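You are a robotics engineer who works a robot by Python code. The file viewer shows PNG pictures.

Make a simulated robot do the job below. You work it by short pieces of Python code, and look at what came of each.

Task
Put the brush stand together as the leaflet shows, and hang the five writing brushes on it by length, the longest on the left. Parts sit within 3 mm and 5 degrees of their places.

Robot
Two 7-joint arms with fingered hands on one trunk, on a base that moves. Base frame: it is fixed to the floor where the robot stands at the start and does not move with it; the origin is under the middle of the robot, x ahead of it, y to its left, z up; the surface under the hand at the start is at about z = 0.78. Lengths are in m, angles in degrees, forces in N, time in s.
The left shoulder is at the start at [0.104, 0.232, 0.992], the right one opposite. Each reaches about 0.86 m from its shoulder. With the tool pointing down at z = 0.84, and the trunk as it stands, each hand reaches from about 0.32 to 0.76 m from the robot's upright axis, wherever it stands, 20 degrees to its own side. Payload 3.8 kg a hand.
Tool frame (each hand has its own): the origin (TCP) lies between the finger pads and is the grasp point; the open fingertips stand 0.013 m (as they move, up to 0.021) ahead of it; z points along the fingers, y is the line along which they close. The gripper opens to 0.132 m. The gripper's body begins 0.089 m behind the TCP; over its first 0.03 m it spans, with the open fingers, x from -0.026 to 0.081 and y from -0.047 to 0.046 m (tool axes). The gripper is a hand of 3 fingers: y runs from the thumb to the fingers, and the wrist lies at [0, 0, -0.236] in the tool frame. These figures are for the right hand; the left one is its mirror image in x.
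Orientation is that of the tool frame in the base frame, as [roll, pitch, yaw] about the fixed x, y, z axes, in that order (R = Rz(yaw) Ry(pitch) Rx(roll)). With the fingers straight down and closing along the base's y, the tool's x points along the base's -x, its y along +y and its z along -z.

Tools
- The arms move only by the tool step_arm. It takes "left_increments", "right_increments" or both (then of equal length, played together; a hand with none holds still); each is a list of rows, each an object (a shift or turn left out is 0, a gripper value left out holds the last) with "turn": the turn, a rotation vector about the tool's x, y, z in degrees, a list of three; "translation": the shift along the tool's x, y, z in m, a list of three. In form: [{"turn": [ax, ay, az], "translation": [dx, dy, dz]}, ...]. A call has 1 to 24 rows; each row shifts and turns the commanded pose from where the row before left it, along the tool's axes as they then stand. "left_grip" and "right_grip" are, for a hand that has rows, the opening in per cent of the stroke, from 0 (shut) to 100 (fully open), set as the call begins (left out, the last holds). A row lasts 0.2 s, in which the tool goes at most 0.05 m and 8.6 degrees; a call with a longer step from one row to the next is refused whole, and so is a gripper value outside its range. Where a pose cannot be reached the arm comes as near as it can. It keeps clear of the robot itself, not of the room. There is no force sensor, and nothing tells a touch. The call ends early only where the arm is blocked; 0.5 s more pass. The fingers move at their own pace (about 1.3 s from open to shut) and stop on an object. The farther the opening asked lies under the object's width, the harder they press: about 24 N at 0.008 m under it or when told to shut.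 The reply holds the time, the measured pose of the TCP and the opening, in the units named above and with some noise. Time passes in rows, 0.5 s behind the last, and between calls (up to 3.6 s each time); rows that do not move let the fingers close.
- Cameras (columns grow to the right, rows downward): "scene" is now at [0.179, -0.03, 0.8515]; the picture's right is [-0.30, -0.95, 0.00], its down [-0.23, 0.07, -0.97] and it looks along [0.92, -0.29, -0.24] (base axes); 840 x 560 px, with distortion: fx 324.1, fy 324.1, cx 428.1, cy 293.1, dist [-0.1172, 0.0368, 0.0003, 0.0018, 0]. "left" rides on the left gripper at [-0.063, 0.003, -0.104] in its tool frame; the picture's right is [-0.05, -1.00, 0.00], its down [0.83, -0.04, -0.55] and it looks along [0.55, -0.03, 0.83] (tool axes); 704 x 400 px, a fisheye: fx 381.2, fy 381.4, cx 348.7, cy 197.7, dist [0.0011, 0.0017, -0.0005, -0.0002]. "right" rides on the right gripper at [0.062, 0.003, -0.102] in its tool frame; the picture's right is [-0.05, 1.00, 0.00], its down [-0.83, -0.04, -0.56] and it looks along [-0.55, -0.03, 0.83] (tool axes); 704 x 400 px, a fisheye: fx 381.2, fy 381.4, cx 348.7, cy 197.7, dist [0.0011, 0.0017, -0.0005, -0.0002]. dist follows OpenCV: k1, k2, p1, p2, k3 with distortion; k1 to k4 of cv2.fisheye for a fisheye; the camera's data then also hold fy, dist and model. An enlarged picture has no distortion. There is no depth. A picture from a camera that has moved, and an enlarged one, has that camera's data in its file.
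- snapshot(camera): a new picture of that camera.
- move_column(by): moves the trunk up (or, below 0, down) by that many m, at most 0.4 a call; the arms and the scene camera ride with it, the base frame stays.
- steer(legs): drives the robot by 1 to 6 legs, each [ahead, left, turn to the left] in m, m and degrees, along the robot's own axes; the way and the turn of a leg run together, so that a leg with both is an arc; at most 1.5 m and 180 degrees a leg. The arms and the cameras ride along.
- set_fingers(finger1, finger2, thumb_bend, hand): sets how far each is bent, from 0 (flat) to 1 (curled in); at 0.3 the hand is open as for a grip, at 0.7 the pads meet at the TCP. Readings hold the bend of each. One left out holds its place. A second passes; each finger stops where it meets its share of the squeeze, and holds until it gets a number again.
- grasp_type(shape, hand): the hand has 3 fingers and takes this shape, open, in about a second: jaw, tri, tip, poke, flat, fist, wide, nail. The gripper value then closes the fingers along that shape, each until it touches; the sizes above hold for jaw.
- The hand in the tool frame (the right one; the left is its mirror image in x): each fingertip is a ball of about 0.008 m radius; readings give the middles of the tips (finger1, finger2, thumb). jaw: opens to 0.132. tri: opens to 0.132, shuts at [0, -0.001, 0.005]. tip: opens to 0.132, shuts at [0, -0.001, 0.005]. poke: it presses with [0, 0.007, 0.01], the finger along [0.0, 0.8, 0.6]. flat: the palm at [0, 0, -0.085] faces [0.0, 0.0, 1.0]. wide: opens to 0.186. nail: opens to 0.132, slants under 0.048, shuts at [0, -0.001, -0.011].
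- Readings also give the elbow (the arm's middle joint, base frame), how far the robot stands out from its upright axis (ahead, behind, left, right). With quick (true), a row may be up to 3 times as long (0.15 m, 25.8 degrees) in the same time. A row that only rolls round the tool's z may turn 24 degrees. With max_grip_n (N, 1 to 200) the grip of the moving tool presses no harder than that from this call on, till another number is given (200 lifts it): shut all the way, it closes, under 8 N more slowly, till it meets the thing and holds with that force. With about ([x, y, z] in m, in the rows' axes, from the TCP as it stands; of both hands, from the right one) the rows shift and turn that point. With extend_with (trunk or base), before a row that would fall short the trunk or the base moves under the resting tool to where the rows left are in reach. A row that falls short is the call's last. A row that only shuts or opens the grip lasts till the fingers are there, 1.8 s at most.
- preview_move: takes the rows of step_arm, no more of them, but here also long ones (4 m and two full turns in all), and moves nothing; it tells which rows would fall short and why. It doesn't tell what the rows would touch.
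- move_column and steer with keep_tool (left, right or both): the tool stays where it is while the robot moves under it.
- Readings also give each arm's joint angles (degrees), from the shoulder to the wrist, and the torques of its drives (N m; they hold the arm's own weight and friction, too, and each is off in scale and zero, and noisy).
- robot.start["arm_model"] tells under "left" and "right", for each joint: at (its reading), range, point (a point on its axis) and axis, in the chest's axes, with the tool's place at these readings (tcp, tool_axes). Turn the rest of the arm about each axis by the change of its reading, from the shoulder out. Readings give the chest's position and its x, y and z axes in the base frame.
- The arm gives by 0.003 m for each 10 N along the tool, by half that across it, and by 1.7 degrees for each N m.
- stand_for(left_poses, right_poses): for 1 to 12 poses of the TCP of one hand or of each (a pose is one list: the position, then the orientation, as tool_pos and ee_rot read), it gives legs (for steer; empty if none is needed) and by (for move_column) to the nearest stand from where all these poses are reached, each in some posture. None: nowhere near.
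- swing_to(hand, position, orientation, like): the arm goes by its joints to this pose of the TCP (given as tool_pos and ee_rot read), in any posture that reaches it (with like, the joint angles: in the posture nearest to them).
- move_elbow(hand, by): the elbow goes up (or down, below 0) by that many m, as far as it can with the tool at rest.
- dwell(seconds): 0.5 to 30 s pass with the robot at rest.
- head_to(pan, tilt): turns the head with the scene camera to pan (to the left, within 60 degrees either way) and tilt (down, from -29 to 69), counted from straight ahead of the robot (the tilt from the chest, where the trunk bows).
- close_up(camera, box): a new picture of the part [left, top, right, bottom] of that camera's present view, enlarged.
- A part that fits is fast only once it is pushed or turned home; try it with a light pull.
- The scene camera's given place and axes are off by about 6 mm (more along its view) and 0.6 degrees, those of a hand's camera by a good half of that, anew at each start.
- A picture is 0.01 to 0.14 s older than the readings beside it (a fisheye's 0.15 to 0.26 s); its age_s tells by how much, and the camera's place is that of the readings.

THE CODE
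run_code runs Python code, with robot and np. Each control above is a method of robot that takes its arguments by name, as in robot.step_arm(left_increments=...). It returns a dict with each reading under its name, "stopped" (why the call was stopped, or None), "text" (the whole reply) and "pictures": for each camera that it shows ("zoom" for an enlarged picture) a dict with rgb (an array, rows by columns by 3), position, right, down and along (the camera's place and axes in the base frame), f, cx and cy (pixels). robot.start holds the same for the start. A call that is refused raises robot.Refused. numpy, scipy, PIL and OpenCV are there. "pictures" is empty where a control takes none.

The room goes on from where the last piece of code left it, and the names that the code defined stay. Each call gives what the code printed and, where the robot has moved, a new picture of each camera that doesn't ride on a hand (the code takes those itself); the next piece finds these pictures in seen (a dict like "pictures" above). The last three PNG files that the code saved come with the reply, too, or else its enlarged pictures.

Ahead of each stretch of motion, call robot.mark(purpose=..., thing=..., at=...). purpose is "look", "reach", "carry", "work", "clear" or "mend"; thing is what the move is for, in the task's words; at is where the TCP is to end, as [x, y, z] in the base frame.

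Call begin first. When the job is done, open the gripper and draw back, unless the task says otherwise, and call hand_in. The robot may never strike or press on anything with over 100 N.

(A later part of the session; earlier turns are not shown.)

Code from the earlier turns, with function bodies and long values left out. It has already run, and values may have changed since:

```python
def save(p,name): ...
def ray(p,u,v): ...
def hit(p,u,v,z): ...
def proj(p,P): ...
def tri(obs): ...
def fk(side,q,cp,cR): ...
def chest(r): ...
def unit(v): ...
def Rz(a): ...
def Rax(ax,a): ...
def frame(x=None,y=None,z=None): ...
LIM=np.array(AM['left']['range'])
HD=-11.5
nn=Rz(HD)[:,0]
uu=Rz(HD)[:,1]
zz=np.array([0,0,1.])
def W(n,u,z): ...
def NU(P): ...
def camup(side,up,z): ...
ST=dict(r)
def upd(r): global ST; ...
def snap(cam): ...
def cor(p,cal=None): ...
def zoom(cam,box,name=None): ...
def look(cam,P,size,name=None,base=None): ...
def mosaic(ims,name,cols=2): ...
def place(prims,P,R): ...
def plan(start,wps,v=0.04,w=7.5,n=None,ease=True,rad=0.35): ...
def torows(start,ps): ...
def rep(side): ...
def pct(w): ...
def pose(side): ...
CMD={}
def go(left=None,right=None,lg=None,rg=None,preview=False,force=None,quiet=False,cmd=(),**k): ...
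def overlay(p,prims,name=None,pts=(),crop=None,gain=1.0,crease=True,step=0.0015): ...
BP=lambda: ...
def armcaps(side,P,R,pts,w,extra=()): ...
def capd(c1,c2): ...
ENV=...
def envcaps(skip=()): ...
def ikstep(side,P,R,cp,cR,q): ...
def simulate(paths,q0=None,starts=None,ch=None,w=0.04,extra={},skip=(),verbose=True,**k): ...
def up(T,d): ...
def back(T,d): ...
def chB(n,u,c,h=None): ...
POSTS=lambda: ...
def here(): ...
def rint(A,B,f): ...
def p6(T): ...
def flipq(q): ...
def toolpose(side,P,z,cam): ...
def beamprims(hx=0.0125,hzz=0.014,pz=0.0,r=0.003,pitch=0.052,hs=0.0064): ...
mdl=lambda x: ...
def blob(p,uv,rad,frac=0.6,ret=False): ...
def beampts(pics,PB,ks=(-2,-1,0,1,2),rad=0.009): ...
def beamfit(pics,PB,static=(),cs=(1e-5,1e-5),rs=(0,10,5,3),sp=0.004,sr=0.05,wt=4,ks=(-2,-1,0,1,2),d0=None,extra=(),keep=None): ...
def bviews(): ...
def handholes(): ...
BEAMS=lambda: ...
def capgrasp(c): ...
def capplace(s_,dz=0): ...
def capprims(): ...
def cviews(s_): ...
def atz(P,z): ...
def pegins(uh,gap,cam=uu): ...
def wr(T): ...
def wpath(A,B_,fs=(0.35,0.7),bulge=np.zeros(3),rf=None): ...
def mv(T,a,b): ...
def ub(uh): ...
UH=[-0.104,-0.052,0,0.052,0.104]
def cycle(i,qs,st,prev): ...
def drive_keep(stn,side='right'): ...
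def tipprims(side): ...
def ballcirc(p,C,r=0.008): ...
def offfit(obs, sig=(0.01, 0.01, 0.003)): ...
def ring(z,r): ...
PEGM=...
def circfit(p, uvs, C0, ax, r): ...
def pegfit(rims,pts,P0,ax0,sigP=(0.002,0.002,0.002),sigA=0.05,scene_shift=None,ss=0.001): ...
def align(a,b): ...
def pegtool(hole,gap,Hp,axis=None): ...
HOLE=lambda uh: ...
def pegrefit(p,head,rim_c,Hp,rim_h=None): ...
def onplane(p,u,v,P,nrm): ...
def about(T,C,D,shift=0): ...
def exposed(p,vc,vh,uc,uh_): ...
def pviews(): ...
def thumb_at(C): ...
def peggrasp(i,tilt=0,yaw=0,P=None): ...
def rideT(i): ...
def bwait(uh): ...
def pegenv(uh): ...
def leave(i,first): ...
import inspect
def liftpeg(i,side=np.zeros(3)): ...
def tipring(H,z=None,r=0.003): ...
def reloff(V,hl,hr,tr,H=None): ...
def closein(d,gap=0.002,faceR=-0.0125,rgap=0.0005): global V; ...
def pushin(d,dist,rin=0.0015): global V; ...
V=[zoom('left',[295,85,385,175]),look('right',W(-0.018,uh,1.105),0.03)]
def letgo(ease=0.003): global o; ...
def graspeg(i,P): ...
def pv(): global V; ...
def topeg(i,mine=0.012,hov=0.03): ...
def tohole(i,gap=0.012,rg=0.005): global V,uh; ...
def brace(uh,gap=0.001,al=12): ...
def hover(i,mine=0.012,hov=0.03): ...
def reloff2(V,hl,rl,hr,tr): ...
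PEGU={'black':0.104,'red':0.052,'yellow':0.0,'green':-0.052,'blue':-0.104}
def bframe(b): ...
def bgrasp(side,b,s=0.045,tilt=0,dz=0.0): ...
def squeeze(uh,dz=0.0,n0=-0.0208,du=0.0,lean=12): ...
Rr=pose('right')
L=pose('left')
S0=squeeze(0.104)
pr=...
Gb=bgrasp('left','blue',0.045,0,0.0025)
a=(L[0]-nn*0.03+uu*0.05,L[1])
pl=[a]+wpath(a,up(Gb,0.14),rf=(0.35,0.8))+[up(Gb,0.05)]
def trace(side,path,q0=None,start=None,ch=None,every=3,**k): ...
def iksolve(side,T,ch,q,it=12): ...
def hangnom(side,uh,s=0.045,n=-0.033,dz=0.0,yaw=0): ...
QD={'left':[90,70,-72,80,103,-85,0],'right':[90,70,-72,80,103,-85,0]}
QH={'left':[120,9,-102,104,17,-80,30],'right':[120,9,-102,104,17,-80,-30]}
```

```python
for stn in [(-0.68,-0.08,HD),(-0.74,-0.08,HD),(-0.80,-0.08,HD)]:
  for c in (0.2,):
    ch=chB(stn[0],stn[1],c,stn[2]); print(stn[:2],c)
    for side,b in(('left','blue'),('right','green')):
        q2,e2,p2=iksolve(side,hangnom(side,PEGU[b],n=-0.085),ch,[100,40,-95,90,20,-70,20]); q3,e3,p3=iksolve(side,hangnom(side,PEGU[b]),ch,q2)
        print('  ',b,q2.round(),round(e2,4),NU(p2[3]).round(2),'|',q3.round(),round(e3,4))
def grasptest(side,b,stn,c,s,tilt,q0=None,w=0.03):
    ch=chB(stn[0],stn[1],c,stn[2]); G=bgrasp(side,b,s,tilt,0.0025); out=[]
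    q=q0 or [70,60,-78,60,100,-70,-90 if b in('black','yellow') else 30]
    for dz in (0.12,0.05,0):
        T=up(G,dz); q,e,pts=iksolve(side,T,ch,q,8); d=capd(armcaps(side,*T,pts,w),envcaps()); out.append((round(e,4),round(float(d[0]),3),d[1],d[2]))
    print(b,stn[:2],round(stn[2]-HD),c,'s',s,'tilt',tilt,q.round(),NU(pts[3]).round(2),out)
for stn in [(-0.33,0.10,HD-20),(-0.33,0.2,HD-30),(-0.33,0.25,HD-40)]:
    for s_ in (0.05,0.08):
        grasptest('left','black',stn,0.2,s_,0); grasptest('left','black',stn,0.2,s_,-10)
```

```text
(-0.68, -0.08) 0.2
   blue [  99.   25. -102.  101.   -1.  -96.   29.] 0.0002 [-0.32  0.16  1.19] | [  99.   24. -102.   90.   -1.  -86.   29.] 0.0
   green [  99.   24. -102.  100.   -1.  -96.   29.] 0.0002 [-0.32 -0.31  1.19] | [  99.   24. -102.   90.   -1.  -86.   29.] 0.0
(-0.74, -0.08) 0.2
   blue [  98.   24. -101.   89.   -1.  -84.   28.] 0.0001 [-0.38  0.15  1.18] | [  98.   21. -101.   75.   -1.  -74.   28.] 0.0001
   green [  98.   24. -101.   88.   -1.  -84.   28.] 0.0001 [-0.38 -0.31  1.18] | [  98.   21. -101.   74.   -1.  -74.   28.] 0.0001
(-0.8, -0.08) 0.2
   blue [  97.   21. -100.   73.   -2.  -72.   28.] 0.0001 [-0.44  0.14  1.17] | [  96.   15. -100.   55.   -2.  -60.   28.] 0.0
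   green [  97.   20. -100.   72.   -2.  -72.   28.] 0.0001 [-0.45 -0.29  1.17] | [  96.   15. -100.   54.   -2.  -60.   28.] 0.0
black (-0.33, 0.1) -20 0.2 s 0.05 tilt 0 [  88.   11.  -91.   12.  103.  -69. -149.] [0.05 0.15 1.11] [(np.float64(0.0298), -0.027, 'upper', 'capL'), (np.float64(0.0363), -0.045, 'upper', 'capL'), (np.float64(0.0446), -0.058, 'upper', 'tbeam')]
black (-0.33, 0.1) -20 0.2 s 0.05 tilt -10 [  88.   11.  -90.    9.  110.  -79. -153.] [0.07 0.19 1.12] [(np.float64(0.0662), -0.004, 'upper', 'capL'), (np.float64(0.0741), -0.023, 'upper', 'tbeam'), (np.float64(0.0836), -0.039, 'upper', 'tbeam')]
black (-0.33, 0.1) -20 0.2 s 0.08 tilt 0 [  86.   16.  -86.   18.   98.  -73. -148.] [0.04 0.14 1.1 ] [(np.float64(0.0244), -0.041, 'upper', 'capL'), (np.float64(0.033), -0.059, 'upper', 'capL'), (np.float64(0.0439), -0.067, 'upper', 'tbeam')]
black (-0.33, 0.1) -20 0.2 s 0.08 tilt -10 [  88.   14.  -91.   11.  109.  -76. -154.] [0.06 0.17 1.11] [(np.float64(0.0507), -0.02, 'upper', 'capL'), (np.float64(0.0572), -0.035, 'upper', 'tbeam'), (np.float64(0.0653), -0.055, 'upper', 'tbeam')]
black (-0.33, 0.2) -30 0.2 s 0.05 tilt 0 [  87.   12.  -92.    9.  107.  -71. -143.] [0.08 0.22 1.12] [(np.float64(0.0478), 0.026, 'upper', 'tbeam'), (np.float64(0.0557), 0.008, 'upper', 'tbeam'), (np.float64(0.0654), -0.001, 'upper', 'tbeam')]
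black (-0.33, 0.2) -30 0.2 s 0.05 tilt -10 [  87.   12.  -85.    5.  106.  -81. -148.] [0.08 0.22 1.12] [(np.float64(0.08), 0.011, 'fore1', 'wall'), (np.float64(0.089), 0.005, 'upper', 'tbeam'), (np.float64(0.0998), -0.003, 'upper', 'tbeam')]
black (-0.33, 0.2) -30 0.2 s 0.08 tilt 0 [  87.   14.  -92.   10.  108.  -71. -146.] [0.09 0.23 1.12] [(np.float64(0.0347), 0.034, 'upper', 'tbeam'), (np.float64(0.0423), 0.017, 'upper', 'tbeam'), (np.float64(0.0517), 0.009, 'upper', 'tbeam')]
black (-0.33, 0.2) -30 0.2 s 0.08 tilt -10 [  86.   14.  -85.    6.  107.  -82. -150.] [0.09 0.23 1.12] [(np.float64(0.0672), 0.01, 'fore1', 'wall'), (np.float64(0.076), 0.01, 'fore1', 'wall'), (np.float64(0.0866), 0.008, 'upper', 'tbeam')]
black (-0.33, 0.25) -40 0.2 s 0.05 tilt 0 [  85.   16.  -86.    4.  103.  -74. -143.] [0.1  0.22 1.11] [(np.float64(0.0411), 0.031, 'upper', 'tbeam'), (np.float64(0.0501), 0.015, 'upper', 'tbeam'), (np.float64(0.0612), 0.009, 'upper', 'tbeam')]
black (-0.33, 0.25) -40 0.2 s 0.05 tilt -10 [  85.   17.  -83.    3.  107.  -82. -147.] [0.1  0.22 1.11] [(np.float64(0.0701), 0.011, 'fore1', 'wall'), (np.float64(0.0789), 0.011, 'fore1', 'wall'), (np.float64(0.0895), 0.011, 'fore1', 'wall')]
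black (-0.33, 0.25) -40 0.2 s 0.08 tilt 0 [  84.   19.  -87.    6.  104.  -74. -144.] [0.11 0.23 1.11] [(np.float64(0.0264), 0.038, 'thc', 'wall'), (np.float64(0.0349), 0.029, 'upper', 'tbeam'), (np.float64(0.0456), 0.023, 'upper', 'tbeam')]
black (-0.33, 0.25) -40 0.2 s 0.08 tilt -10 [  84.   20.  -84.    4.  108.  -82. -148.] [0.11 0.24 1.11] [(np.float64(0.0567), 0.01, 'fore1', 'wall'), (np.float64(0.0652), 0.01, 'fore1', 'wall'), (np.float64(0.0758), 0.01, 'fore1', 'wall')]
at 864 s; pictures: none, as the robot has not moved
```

```python
for c in (-0.05,0,0.1,0.2):
    ch=chB(0,0,c,HD); print(c,NU(fk('left',[90,40,-80,50,90,-70,0],*ch)[2][1]),NU(ch[0]))
print({k:v for k,v in ST.items() if 'out' in k or 'stand' in k})
def bgrasp(side,b,s=0.045,tilt=0,dz=0.0,pitch=0):
    # tilt>0: wrist leans to the robot (about the brush); pitch>0: wrist leans to the brush's tip
    P,R=bframe(b); Rt=camup(side,-R[:,0],-R[:,2]); ax=R[:,0]*(-np.sign(R[:,0]@uu)); Rt=Rax(ax,tilt)@Rax(R[:,1],-pitch)@Rt
    return (P-R[:,0]*s+zz*dz-Rt[:,2]*0.004,Rt)
print((Rz(-HD)@bgrasp('left','black',0.1,10,0,10)[1][:,2]).round(2),(Rz(-HD)@bgrasp('left','red',0.1,10,0,0)[1][:,2]).round(2))
def gt(side,b,stn,c,s,tilt,pitch=0,w=0.03,skip=('wall',)):
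    ch=chB(stn[0],stn[1],c,stn[2]); G=bgrasp(side,b,s,tilt,0.0025,pitch); q=[85,40,-80,50,100,-75,-120 if b in('black','yellow') else 30]; E=0; D=(9,); M=99
    for dz in (0,0.05):
        T=up(G,dz); q,e,pts=iksolve(side,T,ch,q,4); d=capd(armcaps(side,*T,pts,w),envcaps(skip)); E=max(E,e); M=min(M,np.minimum(q-LIM[:,0],LIM[:,1]-q).min())
        if d[0]<D[0]: D=d
        if dz==0: q0=q.copy(); dist=np.linalg.norm(pts[1]-wr(T))
    return E,D,M,q0,dist
res=[]
for c in (0.0,0.1):
  for u_ in (0.1,0.2,0.3):
    for h in (-20,-35,-50):
        for tilt in (0,10):
            E,D,M,q,dist=gt('left','black',(-0.33,u_,HD+h),c,0.10,tilt)
            if E<0.001: print(c,u_,h,tilt,round(float(D[0]),3),D[1:3],round(M),q.round(),round(dist,3))
```

```text
-0.05 [0.1172 0.2369 0.9181] [ 0.0737 -0.      0.9293]
0 [0.1012 0.2369 0.9726] [0.0568 0.     0.979 ]
0.1 [0.0678 0.2369 1.0817] [0.0231 0.     1.0784]
0.2 [0.0323 0.2369 1.1907] [-0.0107  0.      1.1778]
{"left joints allow a turn about the tool's z of": [170.0, -250.0], 'stands out': [0.62, 0.28, 0.313, 0.462]}
[ 0.15 -0.19 -0.97] [ 0.17 -0.01 -0.98]
0.0 0.1 -20 0 0.04 ('upper', 'postL') 18 [ 123.   47.  -76.   59.   94.  -93. -128.] 0.57
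0.0 0.1 -20 10 0.055 ('upper', 'tbeam') 23 [ 122.   53.  -76.   74.   86.  -87. -118.] 0.531
0.0 0.1 -35 0 0.02 ('upper', 'postL') 18 [ 114.   75.  -72.   81.   96.  -92. -119.] 0.51
0.0 0.1 -35 10 0.027 ('upper', 'postL') 23 [ 114.   80.  -73.   93.   88.  -86. -111.] 0.47
0.0 0.1 -50 0 -0.027 ('upper', 'postL') 21 [ 101.  103.  -68.   95.  102.  -86. -118.] 0.463
0.0 0.1 -50 10 -0.022 ('upper', 'postL') 27 [ 102.  107.  -70.  106.   93.  -80. -110.] 0.422
0.0 0.2 -20 10 0.076 ('upper', 'tbeam') 24 [ 126.   34.  -78.   50.   86.  -87. -122.] 0.587
0.0 0.2 -35 0 0.078 ('upper', 'tbeam') 17 [ 120.   58.  -75.   63.   94.  -93. -119.] 0.559
0.0 0.2 -35 10 0.087 ('upper', 'tbeam') 22 [ 119.   62.  -76.   77.   87.  -88. -110.] 0.522
0.0 0.2 -50 0 0.05 ('upper', 'postL') 18 [ 109.   86.  -70.   83.   98.  -91. -113.] 0.505
0.0 0.2 -50 10 0.054 ('upper', 'postL') 22 [ 110.   89.  -72.   94.   89.  -86. -105.] 0.466
0.0 0.3 -35 10 0.089 ('upper', 'roll') 23 [ 124.   42.  -78.   50.   86.  -88. -116.] 0.587
0.0 0.3 -50 0 0.089 ('upper', 'roll') 17 [ 116.   68.  -74.   62.   95.  -93. -115.] 0.561
0.0 0.3 -50 10 0.076 ('upper', 'roll') 21 [ 116.   71.  -75.   76.   87.  -88. -106.] 0.526
0.1 0.1 -20 0 -0.014 ('upper', 'tbeam') 28 [ 105.   32.  -80.   38.   94.  -83. -139.] 0.606
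0.1 0.1 -20 10 0.014 ('upper', 'tbeam') 36 [ 104.   41.  -83.   59.   86.  -74. -125.] 0.568
0.1 0.1 -35 0 -0.006 ('upper', 'tbeam') 30 [  96.   63.  -79.   69.   95.  -79. -125.] 0.545
0.1 0.1 -35 10 0.003 ('upper', 'tbeam') 37 [  97.   68.  -82.   82.   85.  -72. -114.] 0.507
0.1 0.1 -50 0 -0.04 ('upper', 'tbeam') 36 [  85.   89.  -77.   86.   99.  -73. -120.] 0.493
0.1 0.1 -50 10 -0.036 ('upper', 'tbeam') 42 [  87.   93.  -80.   98.   87.  -67. -109.] 0.454
0.1 0.2 -20 10 0.0 ('upper', 'tbeam') 14 [ 109.   13.  -82.   16.   89.  -76. -140.] 0.623
0.1 0.2 -35 0 0.039 ('upper', 'tbeam') 28 [ 102.   44.  -80.   45.   95.  -82. -129.] 0.595
0.1 0.2 -35 10 0.057 ('upper', 'tbeam') 36 [ 102.   50.  -83.   63.   86.  -75. -115.] 0.559
0.1 0.2 -50 0 0.029 ('upper', 'tbeam') 32 [  92.   73.  -78.   72.   97.  -78. -118.] 0.538
0.1 0.2 -50 10 0.034 ('upper', 'tbeam') 38 [  93.   77.  -82.   84.   86.  -72. -106.] 0.501
0.1 0.3 -35 10 0.027 ('upper', 'tbeam') 9 [ 107.   18.  -83.   11.   91.  -76. -136.] 0.624
0.1 0.3 -50 0 0.075 ('upper', 'tbeam') 29 [  99.   52.  -79.   45.   96.  -82. -124.] 0.596
0.1 0.3 -50 10 0.09 ('upper', 'tbeam') 35 [  99.   58.  -83.   62.   87.  -75. -110.] 0.563
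at 864 s; pictures: none, as the robot has not moved
```

```python
print(NU([0,0,0]))
def jpath(side,A,qA,B,qseed,ch=None,fs=(0.2,0.4,0.6,0.8),bulge=np.zeros(3),straight=0.0):
    ch=ch or chest(ST); qA,_,_=iksolve(side,A,ch,qA,1); qB,e,_=iksolve(side,B,ch,qseed,8); out=[]
    for f in fs:
        P,R,_,_=fk(side,qA*(1-f)+qB*f,*ch); Pw=wr(A)*(1-f)+wr(B)*f+R[:,2]*0.236
        out.append((P*(1-straight)+Pw*straight+bulge*4*f*(1-f),R))
    print(side,'from',qA.round(),'to',qB.round(),round(e,4)); return out+[B]
KA=(-0.61,-0.07,HD)
Gb=bgrasp('left','blue',0.07,0,0.0025)
Lready=mv((Gb[0]+zz*0.32-nn*0.10,Gb[1]),KA,here()); print(NU(Lready[0]))
a=(L[0]-nn*0.025+uu*0.04,L[1])
pl=[a]+jpath('left',a,ST['left_joint angles'],Lready,[100,60,-80,70,95,-95,30],straight=0.5)
trace('left',pl)
pr1=[(Rr[0]+nn*0.014+zz*0.008-uu*0.008,Rr[1]),(W(0.042,0.06,1.165),rint(Rr[1],S0[1],0.1))]
pr2=[(W(0.0,0.075,1.18),rint(Rr[1],S0[1],0.7)),back(S0,0.055),back(S0,0.03)]
s1=simulate({'left':pl,'right':pr1},w={'left':0.03,'right':0.0},skip=('tbeam',))
s2=simulate({'right':pr2+[S0]},q0=s1['q'],starts=s1['starts'],w={'left':0.03,'right':0.086},v=0.015)
```

```text
[-0.2971  0.0582  0.    ]
[-0.2218  0.6675  1.113 ]
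left from [ 120.   15. -104.  115.   15.  -97.  -51.] to [102.  81. -79.  83. 106. -99.  22.] 0.0001
0 [-0.106  0.124  1.109] [ 120.   12. -103.  110.   16.  -94.  -52.] 0.0 sh-wr 0.405
3 [-0.102  0.234  1.111] [ 115.   24. -100.  117.   22. -102.  -43.] 0.0 sh-wr 0.374
6 [-0.091  0.334  1.111] [ 111.   34.  -95.  117.   31. -104.  -35.] 0.0 sh-wr 0.374
9 [-0.101  0.423  1.104] [ 108.   44.  -90.  117.   41. -105.  -26.] 0.0 sh-wr 0.377
12 [-0.12   0.498  1.097] [ 106.   53.  -86.  114.   52. -104.  -16.] 0.0 sh-wr 0.389
15 [-0.147  0.557  1.09 ] [ 104.   61.  -83.  110.   64. -103.   -7.] 0.0 sh-wr 0.405
18 [-0.173  0.6    1.087] [ 103.   67.  -81.  104.   75. -101.    1.] 0.0 sh-wr 0.428
21 [-0.197  0.633  1.089] [ 102.   73.  -79.   97.   87. -100.    9.] 0.0 sh-wr 0.454
24 [-0.213  0.654  1.102] [102.  78. -78.  89.  98. -99.  17.] 0.0 sh-wr 0.485
27 [-0.222  0.667  1.113] [102.  81. -78.  83. 106. -99.  22.] 0.0001 sh-wr 0.504
n 28 ikerr 0.0001 env (np.float64(0.011), 'right', 'f1c', 'capL', 0) self (np.float64(0.071), 'thb', 'cam', 0) margin {'left': (10, 6), 'right': (15, 6)} {'left': ([102.0, 81.0, -78.0, 83.0, 106.0, -99.0, 22.0], [-0.51, 0.7, 1.3]), 'right': ([108.0, 56.0, -73.0, 61.0, 95.0, -99.0, -38.0], [-0.22, -0.12, 1.31])}
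n 16 ikerr 0.0002 env (np.float64(0.005), 'right', 'f2tip', 'tbeam', 14) self (np.float64(0.346), 'upper', 'upper', 2) margin {'right': (13, 6)} {'right': ([106.0, 62.0, -80.0, 75.0, 114.0, -88.0, 51.0], [-0.23, -0.16, 1.3])}
at 864 s; pictures: none, as the robot has not moved
```

```python
robot.mark(purpose='reach',thing='pegs',at=S0[0].tolist())
s1=simulate({'left':pl[:3],'right':pr1},w={'left':0.03,'right':0.0},skip=('tbeam',))
s2=simulate({'left':pl[3:],'right':pr2},q0=s1['q'],starts=s1['starts'],w={'left':0.03,'right':0.086})
if min(s1['env'][0],s2['env'][0])>0.008 and s2['self'][0]>0.03:
    e=go(left=pl[:3],right=pr1,lg=pct(0.032))
    if e<0.006: e=go(left=pl[3:],right=pr2,rg=pct(0.086),cmd=True)
    Rv=snap('right'); Zs=look('scene',W(-0.03,0.104,1.125),0.14)
    PEGN=lambda uh,ex=0.0: place(PEGM,W(-0.012-0.0387-ex,uh,1.105),frame(x=uu,z=-nn))
    mosaic([overlay(Rv,BEAMS()+sum([PEGN(u_,0.006) for u_ in UH],[]),gain=1.2),overlay(Zs,PEGN(0.104,0.006),gain=1.3)],'m.png',2)
```

```text
n 13 ikerr 0.0001 env (np.float64(0.013), 'right', 'f1c', 'capL', 0) self (np.float64(0.073), 'thb', 'cam', 0) margin {'left': (10, 6), 'right': (13, 6)} {'left': ([107.0, 50.0, -89.0, 115.0, 48.0, -103.0, -21.0], [-0.38, 0.59, 1.29]), 'right': ([105.0, 55.0, -66.0, 61.0, 90.0, -102.0, -38.0], [-0.22, -0.12, 1.29])}
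n 17 ikerr 0.0002 env (np.float64(0.015), 'right', 'f2tip', 'tbeam', 16) self (np.float64(0.273), 'fore1', 'cam', 0) margin {'left': (12, 6), 'right': (11, 6)} {'left': ([103.0, 81.0, -80.0, 83.0, 106.0, -98.0, 22.0], [-0.51, 0.7, 1.3]), 'right': ([106.0, 62.0, -75.0, 73.0, 112.0, -93.0, 50.0], [-0.23, -0.15, 1.3])}
left tcp nuz [-0.1075  0.4706  1.1023] z [ 0.63   0.596 -0.498] x [ 0.75  -0.301  0.589] w 0.0312 q [105.2, 49.7, -85.6, 114.9, 46.2, -104.9, -23.5] elb [-0.373  0.6    1.274]
   err mm [-0.2  0.2  1.7] deg [ 0.26  0.29 -0.5 ] tq [14.77, 3.55, 5.76, -1.44, -0.79, -0.28, -0.05] t 868.2
right tcp nuz [0.0424 0.0613 1.1631] z [ 0.175  0.004 -0.985] x [-0.974  0.148 -0.172] w 0.0002 q [101.8, 53.0, -57.7, 60.6, 83.9, -106.0, -38.7] elb [-0.211 -0.116  1.274]
   err mm [ 0.4  1.3 -1.9] deg [-0.23  0.22  0.43] tq [16.19, 4.86, 5.38, 0.46, -0.17, 0.09, -0.08] t 868.2
left tcp nuz [-0.219   0.6686  1.115 ] z [ 0.    -0.001 -1.   ] x [-0.174  0.985 -0.001] w 0.0312 q [94.4, 78.8, -65.9, 81.9, 101.5, -103.9, 22.6] elb [-0.507  0.704  1.273]
   err mm [2.8 1.1 2. ] deg [-0.06 -0.02 -0.34] tq [13.66, 3.93, 5.97, -0.82, -0.05, -0.06, -0.04] t 873.5
right tcp nuz [-0.0199  0.0983  1.1379] z [-0.001  0.208 -0.978] x [-0.     0.978  0.208] w 0.0841 q [98.9, 59.3, -61.6, 72.2, 104.4, -99.3, 52.1] elb [-0.219 -0.15   1.268]
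   err mm [ 0.9  1.5 -0.8] deg [0.01 0.08 0.02] tq [15.27, 5.21, 6.63, 0.06, 0.11, 0.22, -0.04] t 873.5
at 873 s; pictures: scene, m.png
```

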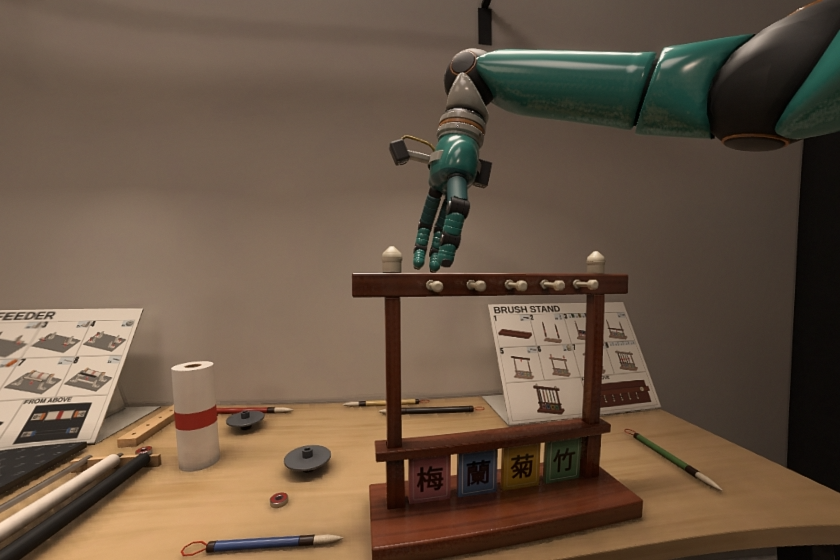

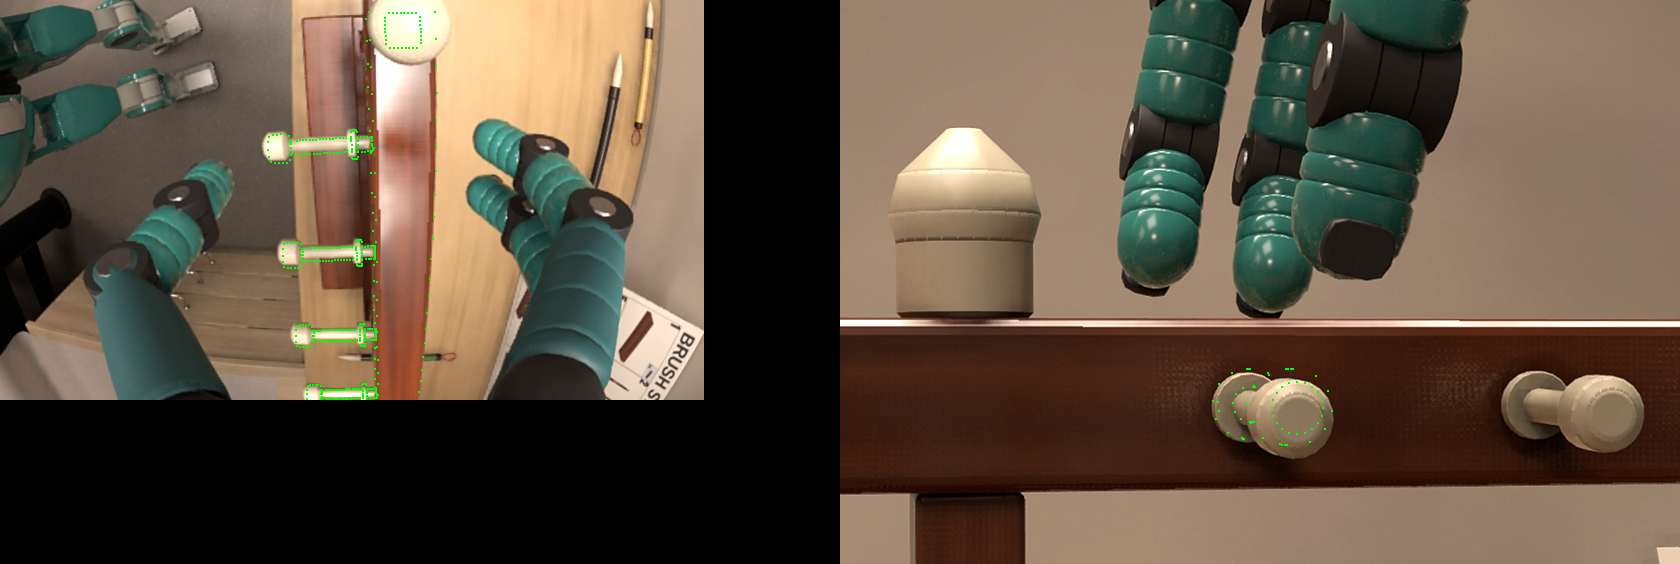

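```python
Za=zoom('right',[245,70,455,280]); Zb_=zoom('right',[265,230,435,400]); Zs=look('scene',W(-0.03,0.09,1.125),0.10)
tp=tipprims('right'); print([NU(t) for t in tp])
mosaic([overlay(Za,BEAMS()+sum([PEGN(u_,0.006) for u_ in UH],[]),gain=1.0),overlay(Zs,[ballcirc(Zs,c) for c in tp],gain=1.3)],'m.png',2)
```

```text
[array([0.0312, 0.1113, 1.1353]), array([0.0308, 0.0873, 1.1299]), array([-0.0714,  0.0991,  1.1345])]
at 873 s; pictures: m.png
```

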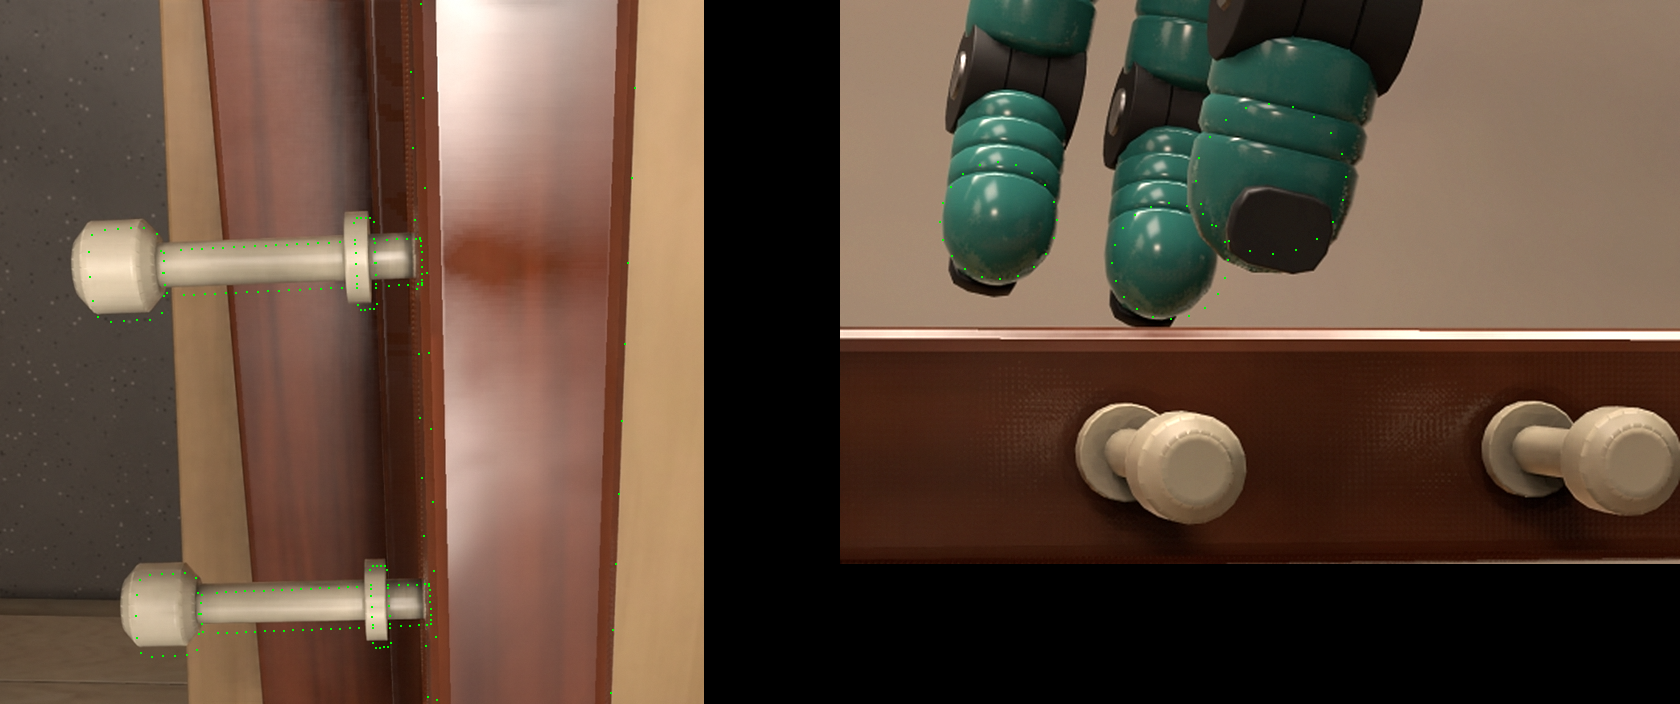

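```python
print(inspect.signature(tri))
def tri2(obs):
    A=np.zeros((3,3)); b=np.zeros(3)
    for p,u,v in obs:
        q=cor(p); d=unit(ray(q,u,v)); M=np.eye(3)-np.outer(d,d); A+=M; b+=M@q['position']
    X=np.linalg.solve(A,b); return X,[ (proj(cor(p),[X])[0]-[u,v]).round(1).tolist() for p,u,v in obs]
for ob in ([(Za,72,267),(Zs,358,466)],[(Za,121,605),(Zs,800,459)]):
    X,r_=tri2(ob); print(NU(X),r_)
print('back top edge',NU(hit(cor(Za),630,260,1.1185)),NU(hit(cor(Za),615,600,1.1185)),'face',NU(hit(cor(Za),412,258,1.108)))
Zall=look('scene',W(-0.05,0,1.105),0.25); save(Zall,'x.png')
```

```text
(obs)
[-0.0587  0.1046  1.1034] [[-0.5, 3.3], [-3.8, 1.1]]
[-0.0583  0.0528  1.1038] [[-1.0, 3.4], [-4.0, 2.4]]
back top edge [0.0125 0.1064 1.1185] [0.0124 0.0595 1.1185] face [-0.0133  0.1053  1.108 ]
at 873 s; pictures: x.png
```

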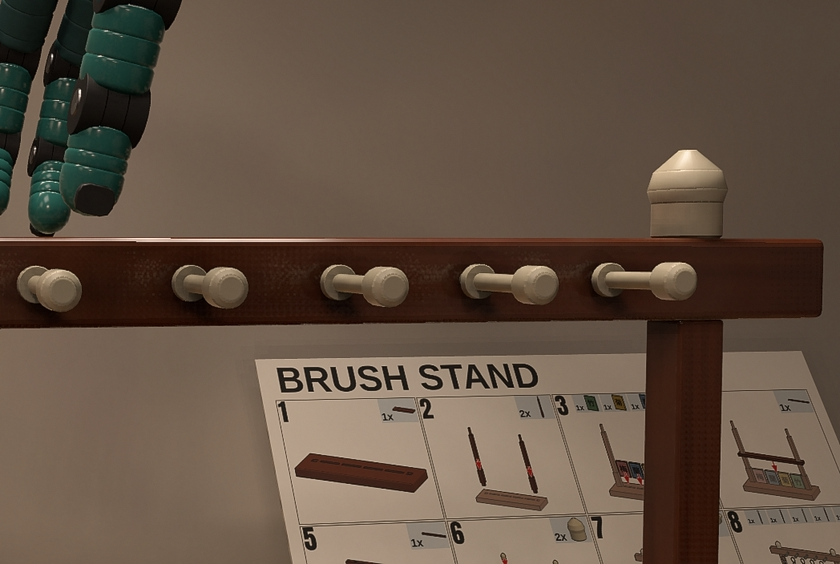

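```python
def sqv(uh):
    global V
    V=[look('right',W(-0.022,uh,1.105),0.115),look('scene',W(-0.04,uh,1.108),0.075)]
    mosaic([overlay(V[0],[],gain=1.0),overlay(V[1],[],gain=1.3)],'m.png',2)
S0=squeeze(0.1045,n0=-0.022)
go(right=[back(S0,0.015),S0],v=0.012)
print([NU(t) for t in tipprims('right')]); sqv(0.104)
```

```text
right tcp nuz [-0.0202  0.1032  1.1086] z [-0.001  0.208 -0.978] x [-0.004  0.978  0.208] w 0.0841 q [95.9, 59.2, -61.7, 75.2, 103.3, -96.3, 53.4] elb [-0.217 -0.156  1.258]
   err mm [ 1.8 -0.3 -0.8] deg [-0.01 -0.    0.23] tq [15.25, 4.93, 6.54, -0.05, 0.01, 0.14, -0.05] t 874.6
[array([0.0309, 0.1164, 1.106 ]), array([0.0306, 0.0924, 1.1006]), array([-0.0717,  0.1039,  1.1051])]
at 875 s; pictures: scene, m.png
```

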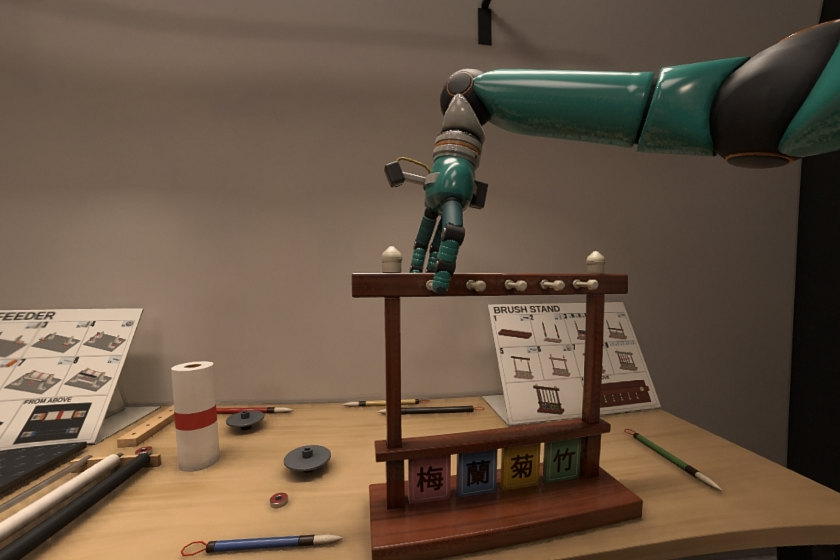

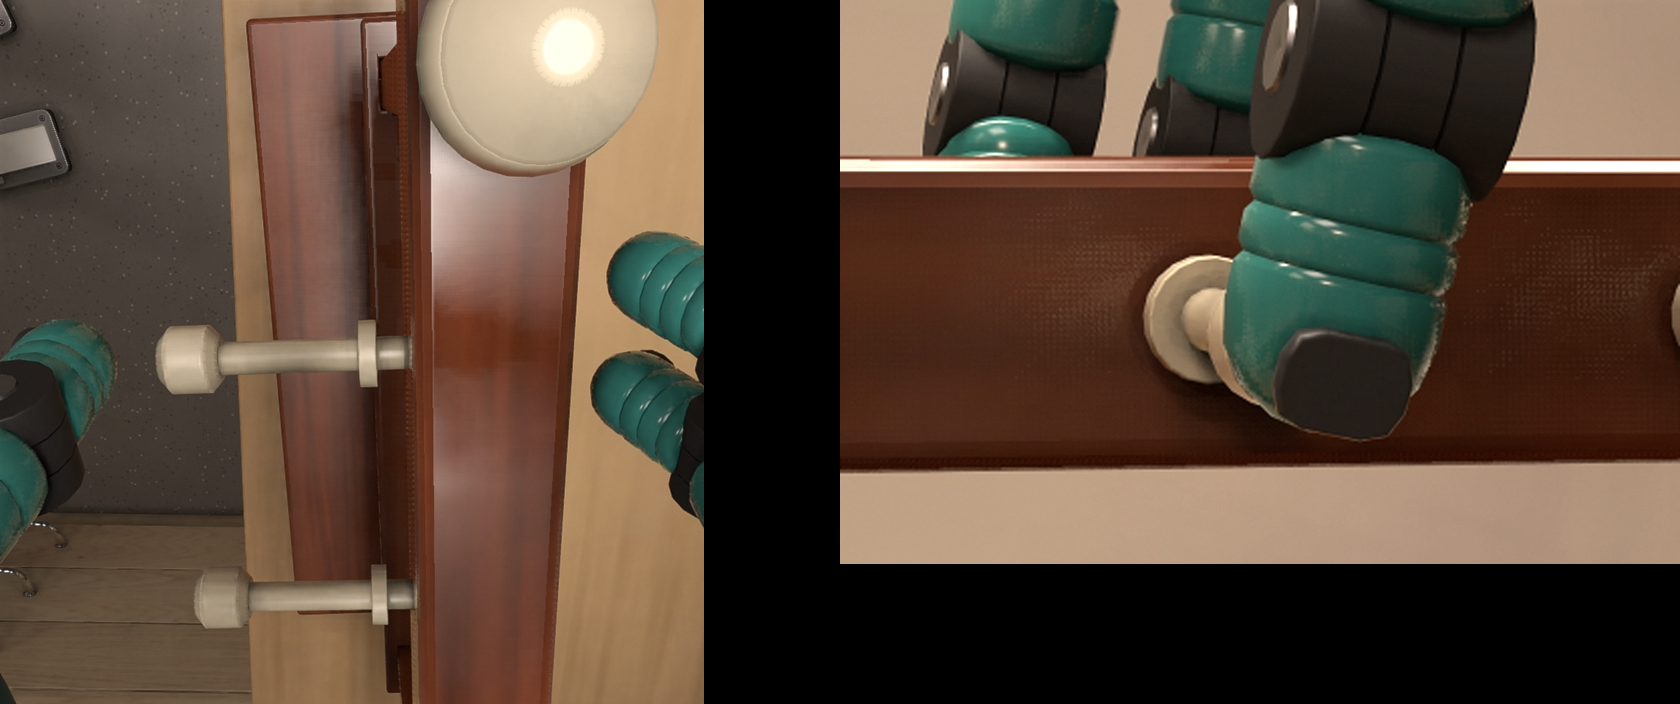

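```python
robot.mark(purpose='work',thing='peg',at=S0[0].tolist())
Rc=CMD['right']
go(right=[(Rc[0]-nn*0.0015,Rc[1])],cmd=True,rg=pct(0.057),force=18,v=0.001)
print(ST['right_gripper_width'],ST['right_fingertips']); sqv(0.104)
```

```text
right tcp nuz [-0.0236  0.1045  1.109 ] z [-0.002  0.208 -0.978] x [-0.001  0.978  0.208] w 0.0595 q [95.8, 59.4, -61.6, 75.7, 103.4, -96.3, 53.8] elb [-0.219 -0.156  1.256]
   err mm [-0.1  0.9 -0.4] deg [-0.01  0.12  0.1 ] tq [15.13, 5.64, 6.71, 0.01, 0.12, 0.13, -0.08] t 876.8
0.0595 [[0.0124, 0.0357, 0.0049], [-0.0115, 0.0364, 0.0049], [0.0003, -0.0413, 0.004]]
at 877 s; pictures: scene, m.png
```

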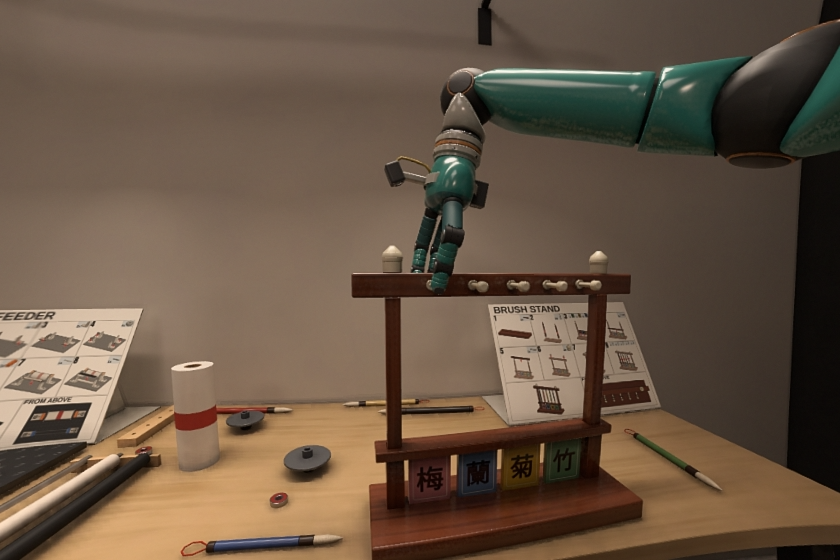

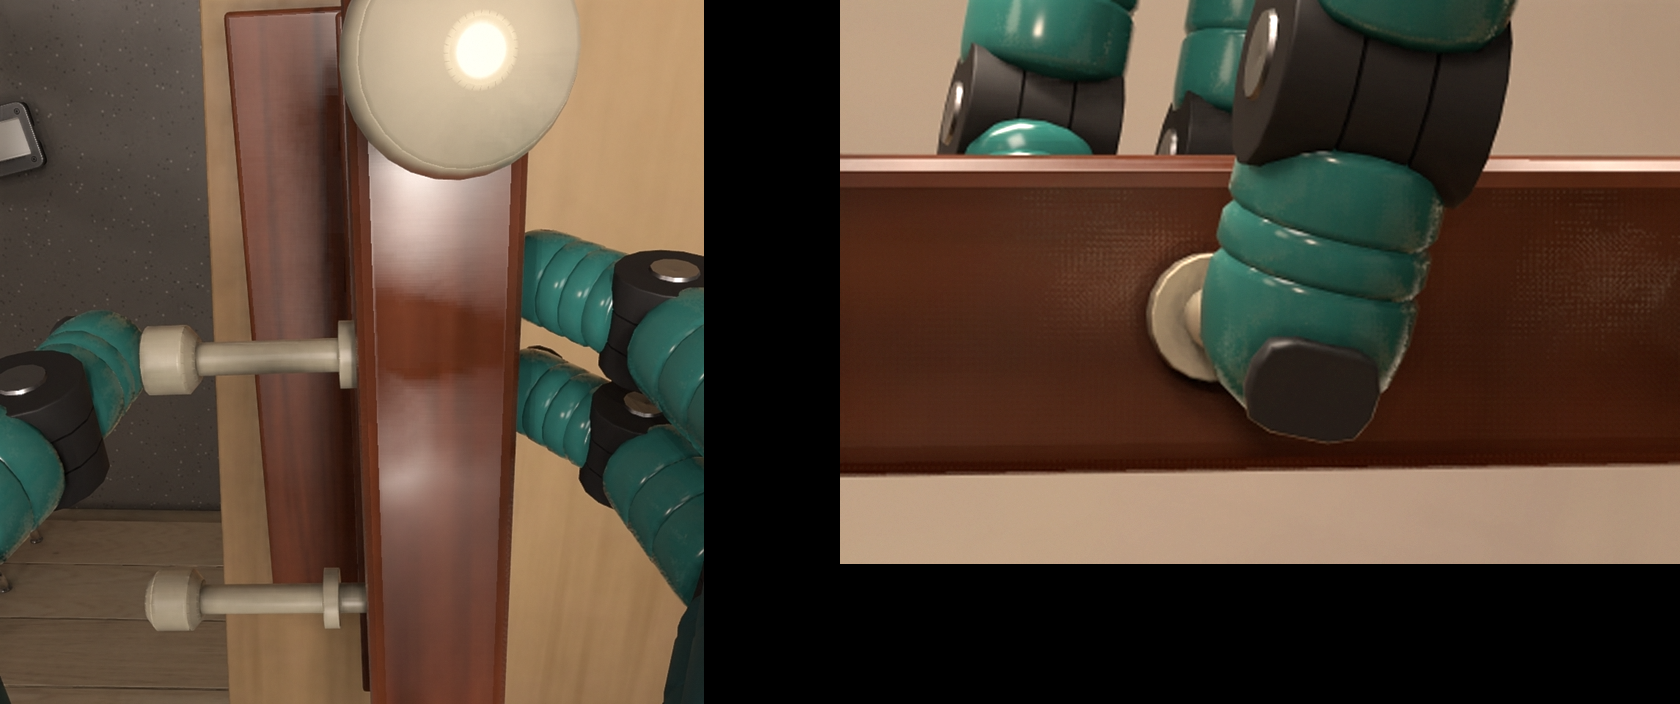

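```python
Zc=look('right',W(-0.022,0.104,1.105),0.03); Zf=look('scene',W(-0.02,0.10,0.82),0.22)
mosaic([overlay(Zc,[],gain=1.5),overlay(Zf,BP()+POSTS(),gain=1.4)],'m.png',2)
```

```text
at 877 s; pictures: m.png
```

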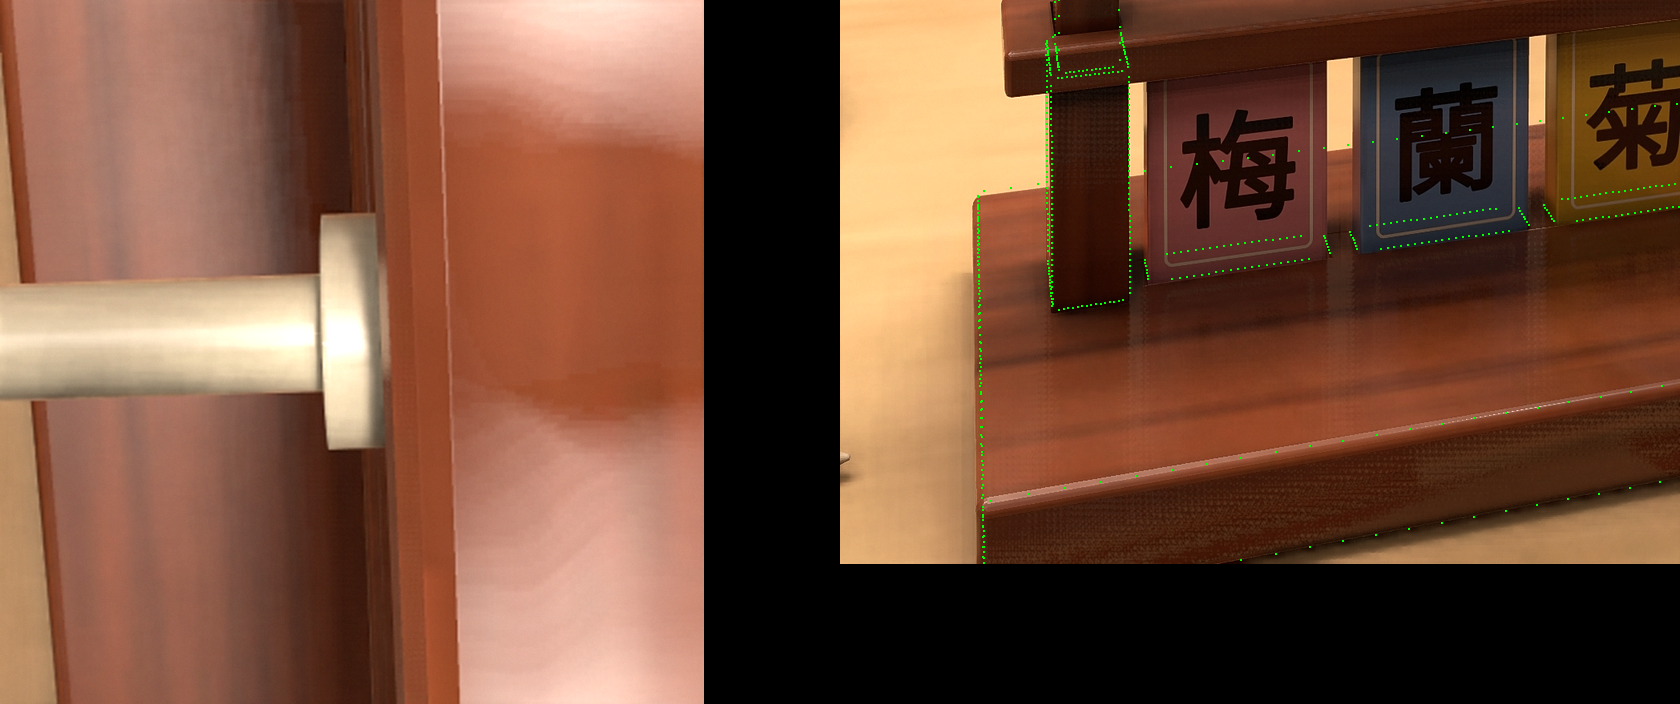

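```python
def go_open(side,path,g,cmd=False,**k):
    S=CMD[side] if cmd else pose(side); rows=[{'translation':[0,0,0],'turn':[0,0,0]}]+torows(S,plan(S,path,**k))
    assert len(rows)<=24
    r=upd(robot.step_arm(**{side+'_increments':rows,side+'_grip':float(g)}))
    if r.get('stopped'): print(r['text'][:300])
    CMD[side]=path[-1]; rep(side); print('   err mm',((Rz(-HD)@(pose(side)[0]-path[-1][0]))*1e3).round(1),'t',ST['clock'])
S1=squeeze(0.0525,n0=-0.0232)
robot.mark(purpose='reach',thing='peg',at=S1[0].tolist())
go_open('right',[S1],pct(0.088),cmd=True,v=0.02)
print([NU(t) for t in tipprims('right')]); sqv(0.052)
```

```text
right tcp nuz [-0.0245  0.0505  1.1087] z [-0.002  0.208 -0.978] x [-0.001  0.978  0.208] w 0.0865 q [92.7, 66.1, -59.7, 78.3, 104.3, -97.3, 49.5] elb [-0.232 -0.191  1.254]
   err mm [-1.3 -1.1 -0.7] t 879.2
[array([0.0275, 0.0631, 1.1059]), array([0.0259, 0.0401, 1.1012]), array([-0.0773,  0.0509,  1.1044])]
at 879 s; pictures: scene, m.png
```

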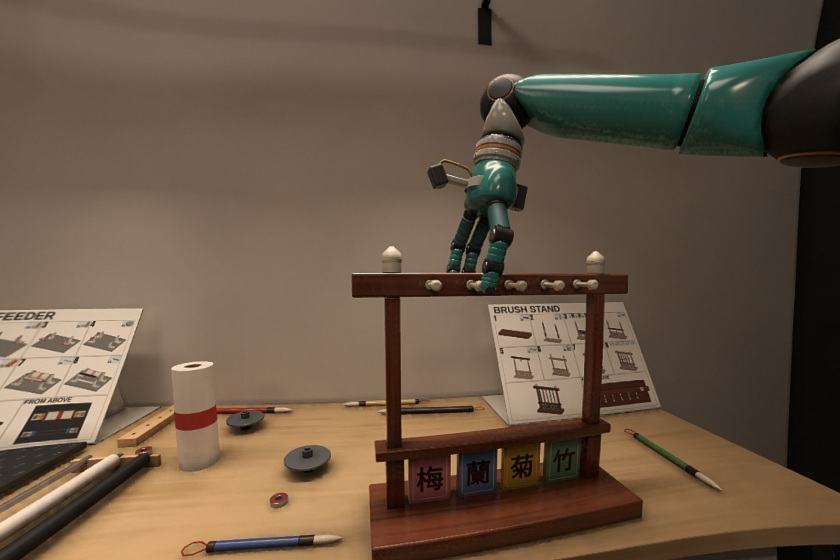

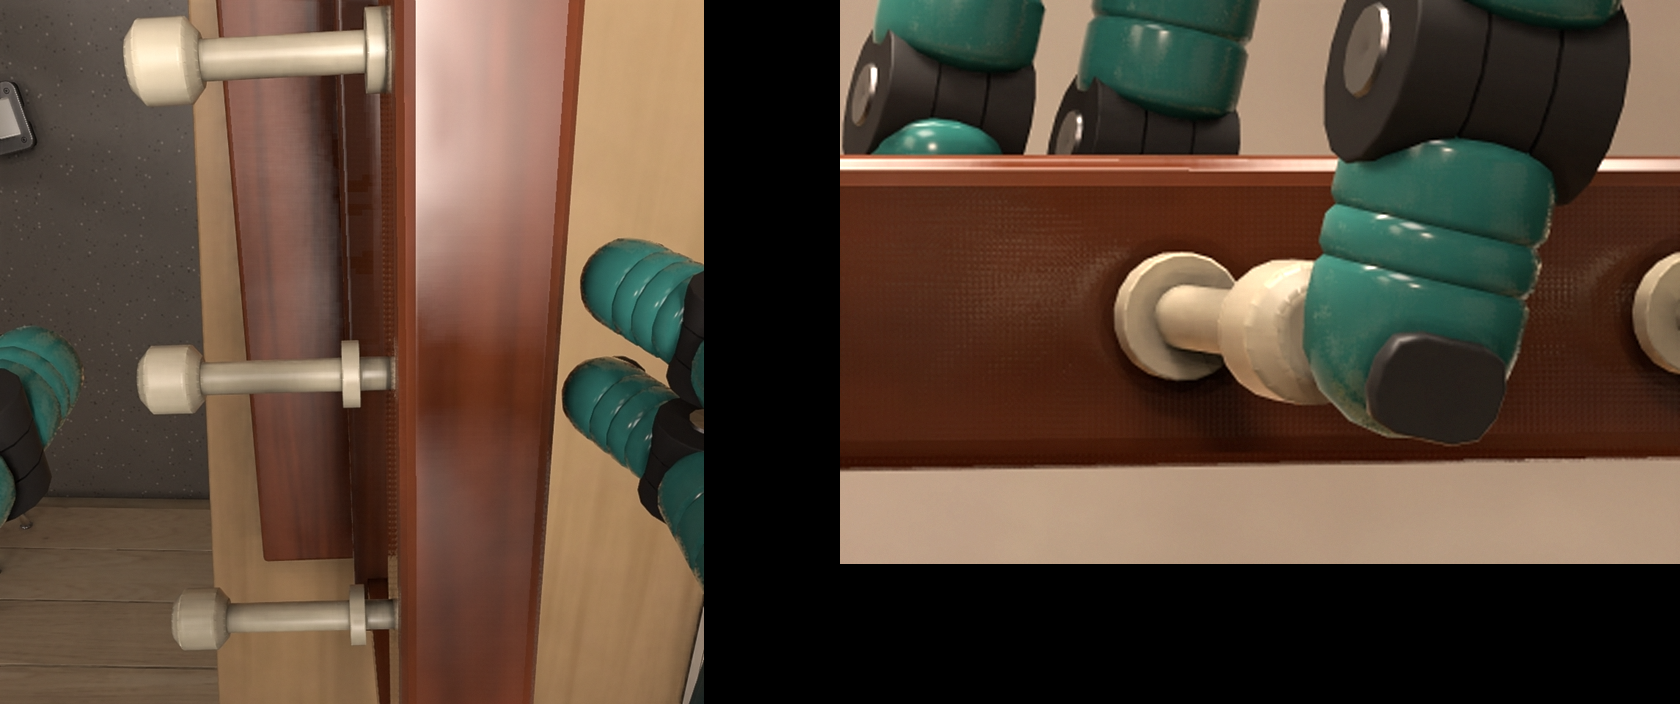

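```python
Z5=look('right',W(-0.016,0.104,1.105),0.025)
def press(uh,dn=0.006,du=0.0,dz=0.0):
    Rc=CMD['right']; T=(Rc[0]+nn*dn+uu*du+zz*dz,Rc[1])
    robot.mark(purpose='work',thing='peg',at=T[0].tolist())
    rows=torows(Rc,[T])+[{'translation':[0,0,0],'turn':[0,0,0]}]*2
    upd(robot.step_arm(right_increments=rows,right_grip=float(pct(0.057)),max_grip_n=18)); CMD['right']=T
    rep('right'); print(ST['right_fingertips'])
    return look('right',W(-0.016,uh,1.105),0.025),look('right',W(-0.022,uh,1.105),0.115)
Z4,Zw=press(0.052,0.006,0.0008)
mosaic([overlay(Z5,[],gain=1.4),overlay(Z4,[],gain=1.4),overlay(Zw,[])],'m.png',2)
```

```text
right tcp nuz [-0.0181  0.0503  1.1085] z [-0.003  0.208 -0.978] x [-0.001  0.978  0.208] w 0.0637 q [93.0, 65.1, -59.9, 76.3, 103.9, -97.5, 48.5] elb [-0.231 -0.184  1.253]
[[0.0122, 0.0403, 0.0048], [-0.0125, 0.0396, 0.005], [0.0007, -0.0407, 0.0045]]
at 880 s; pictures: scene, m.png
```

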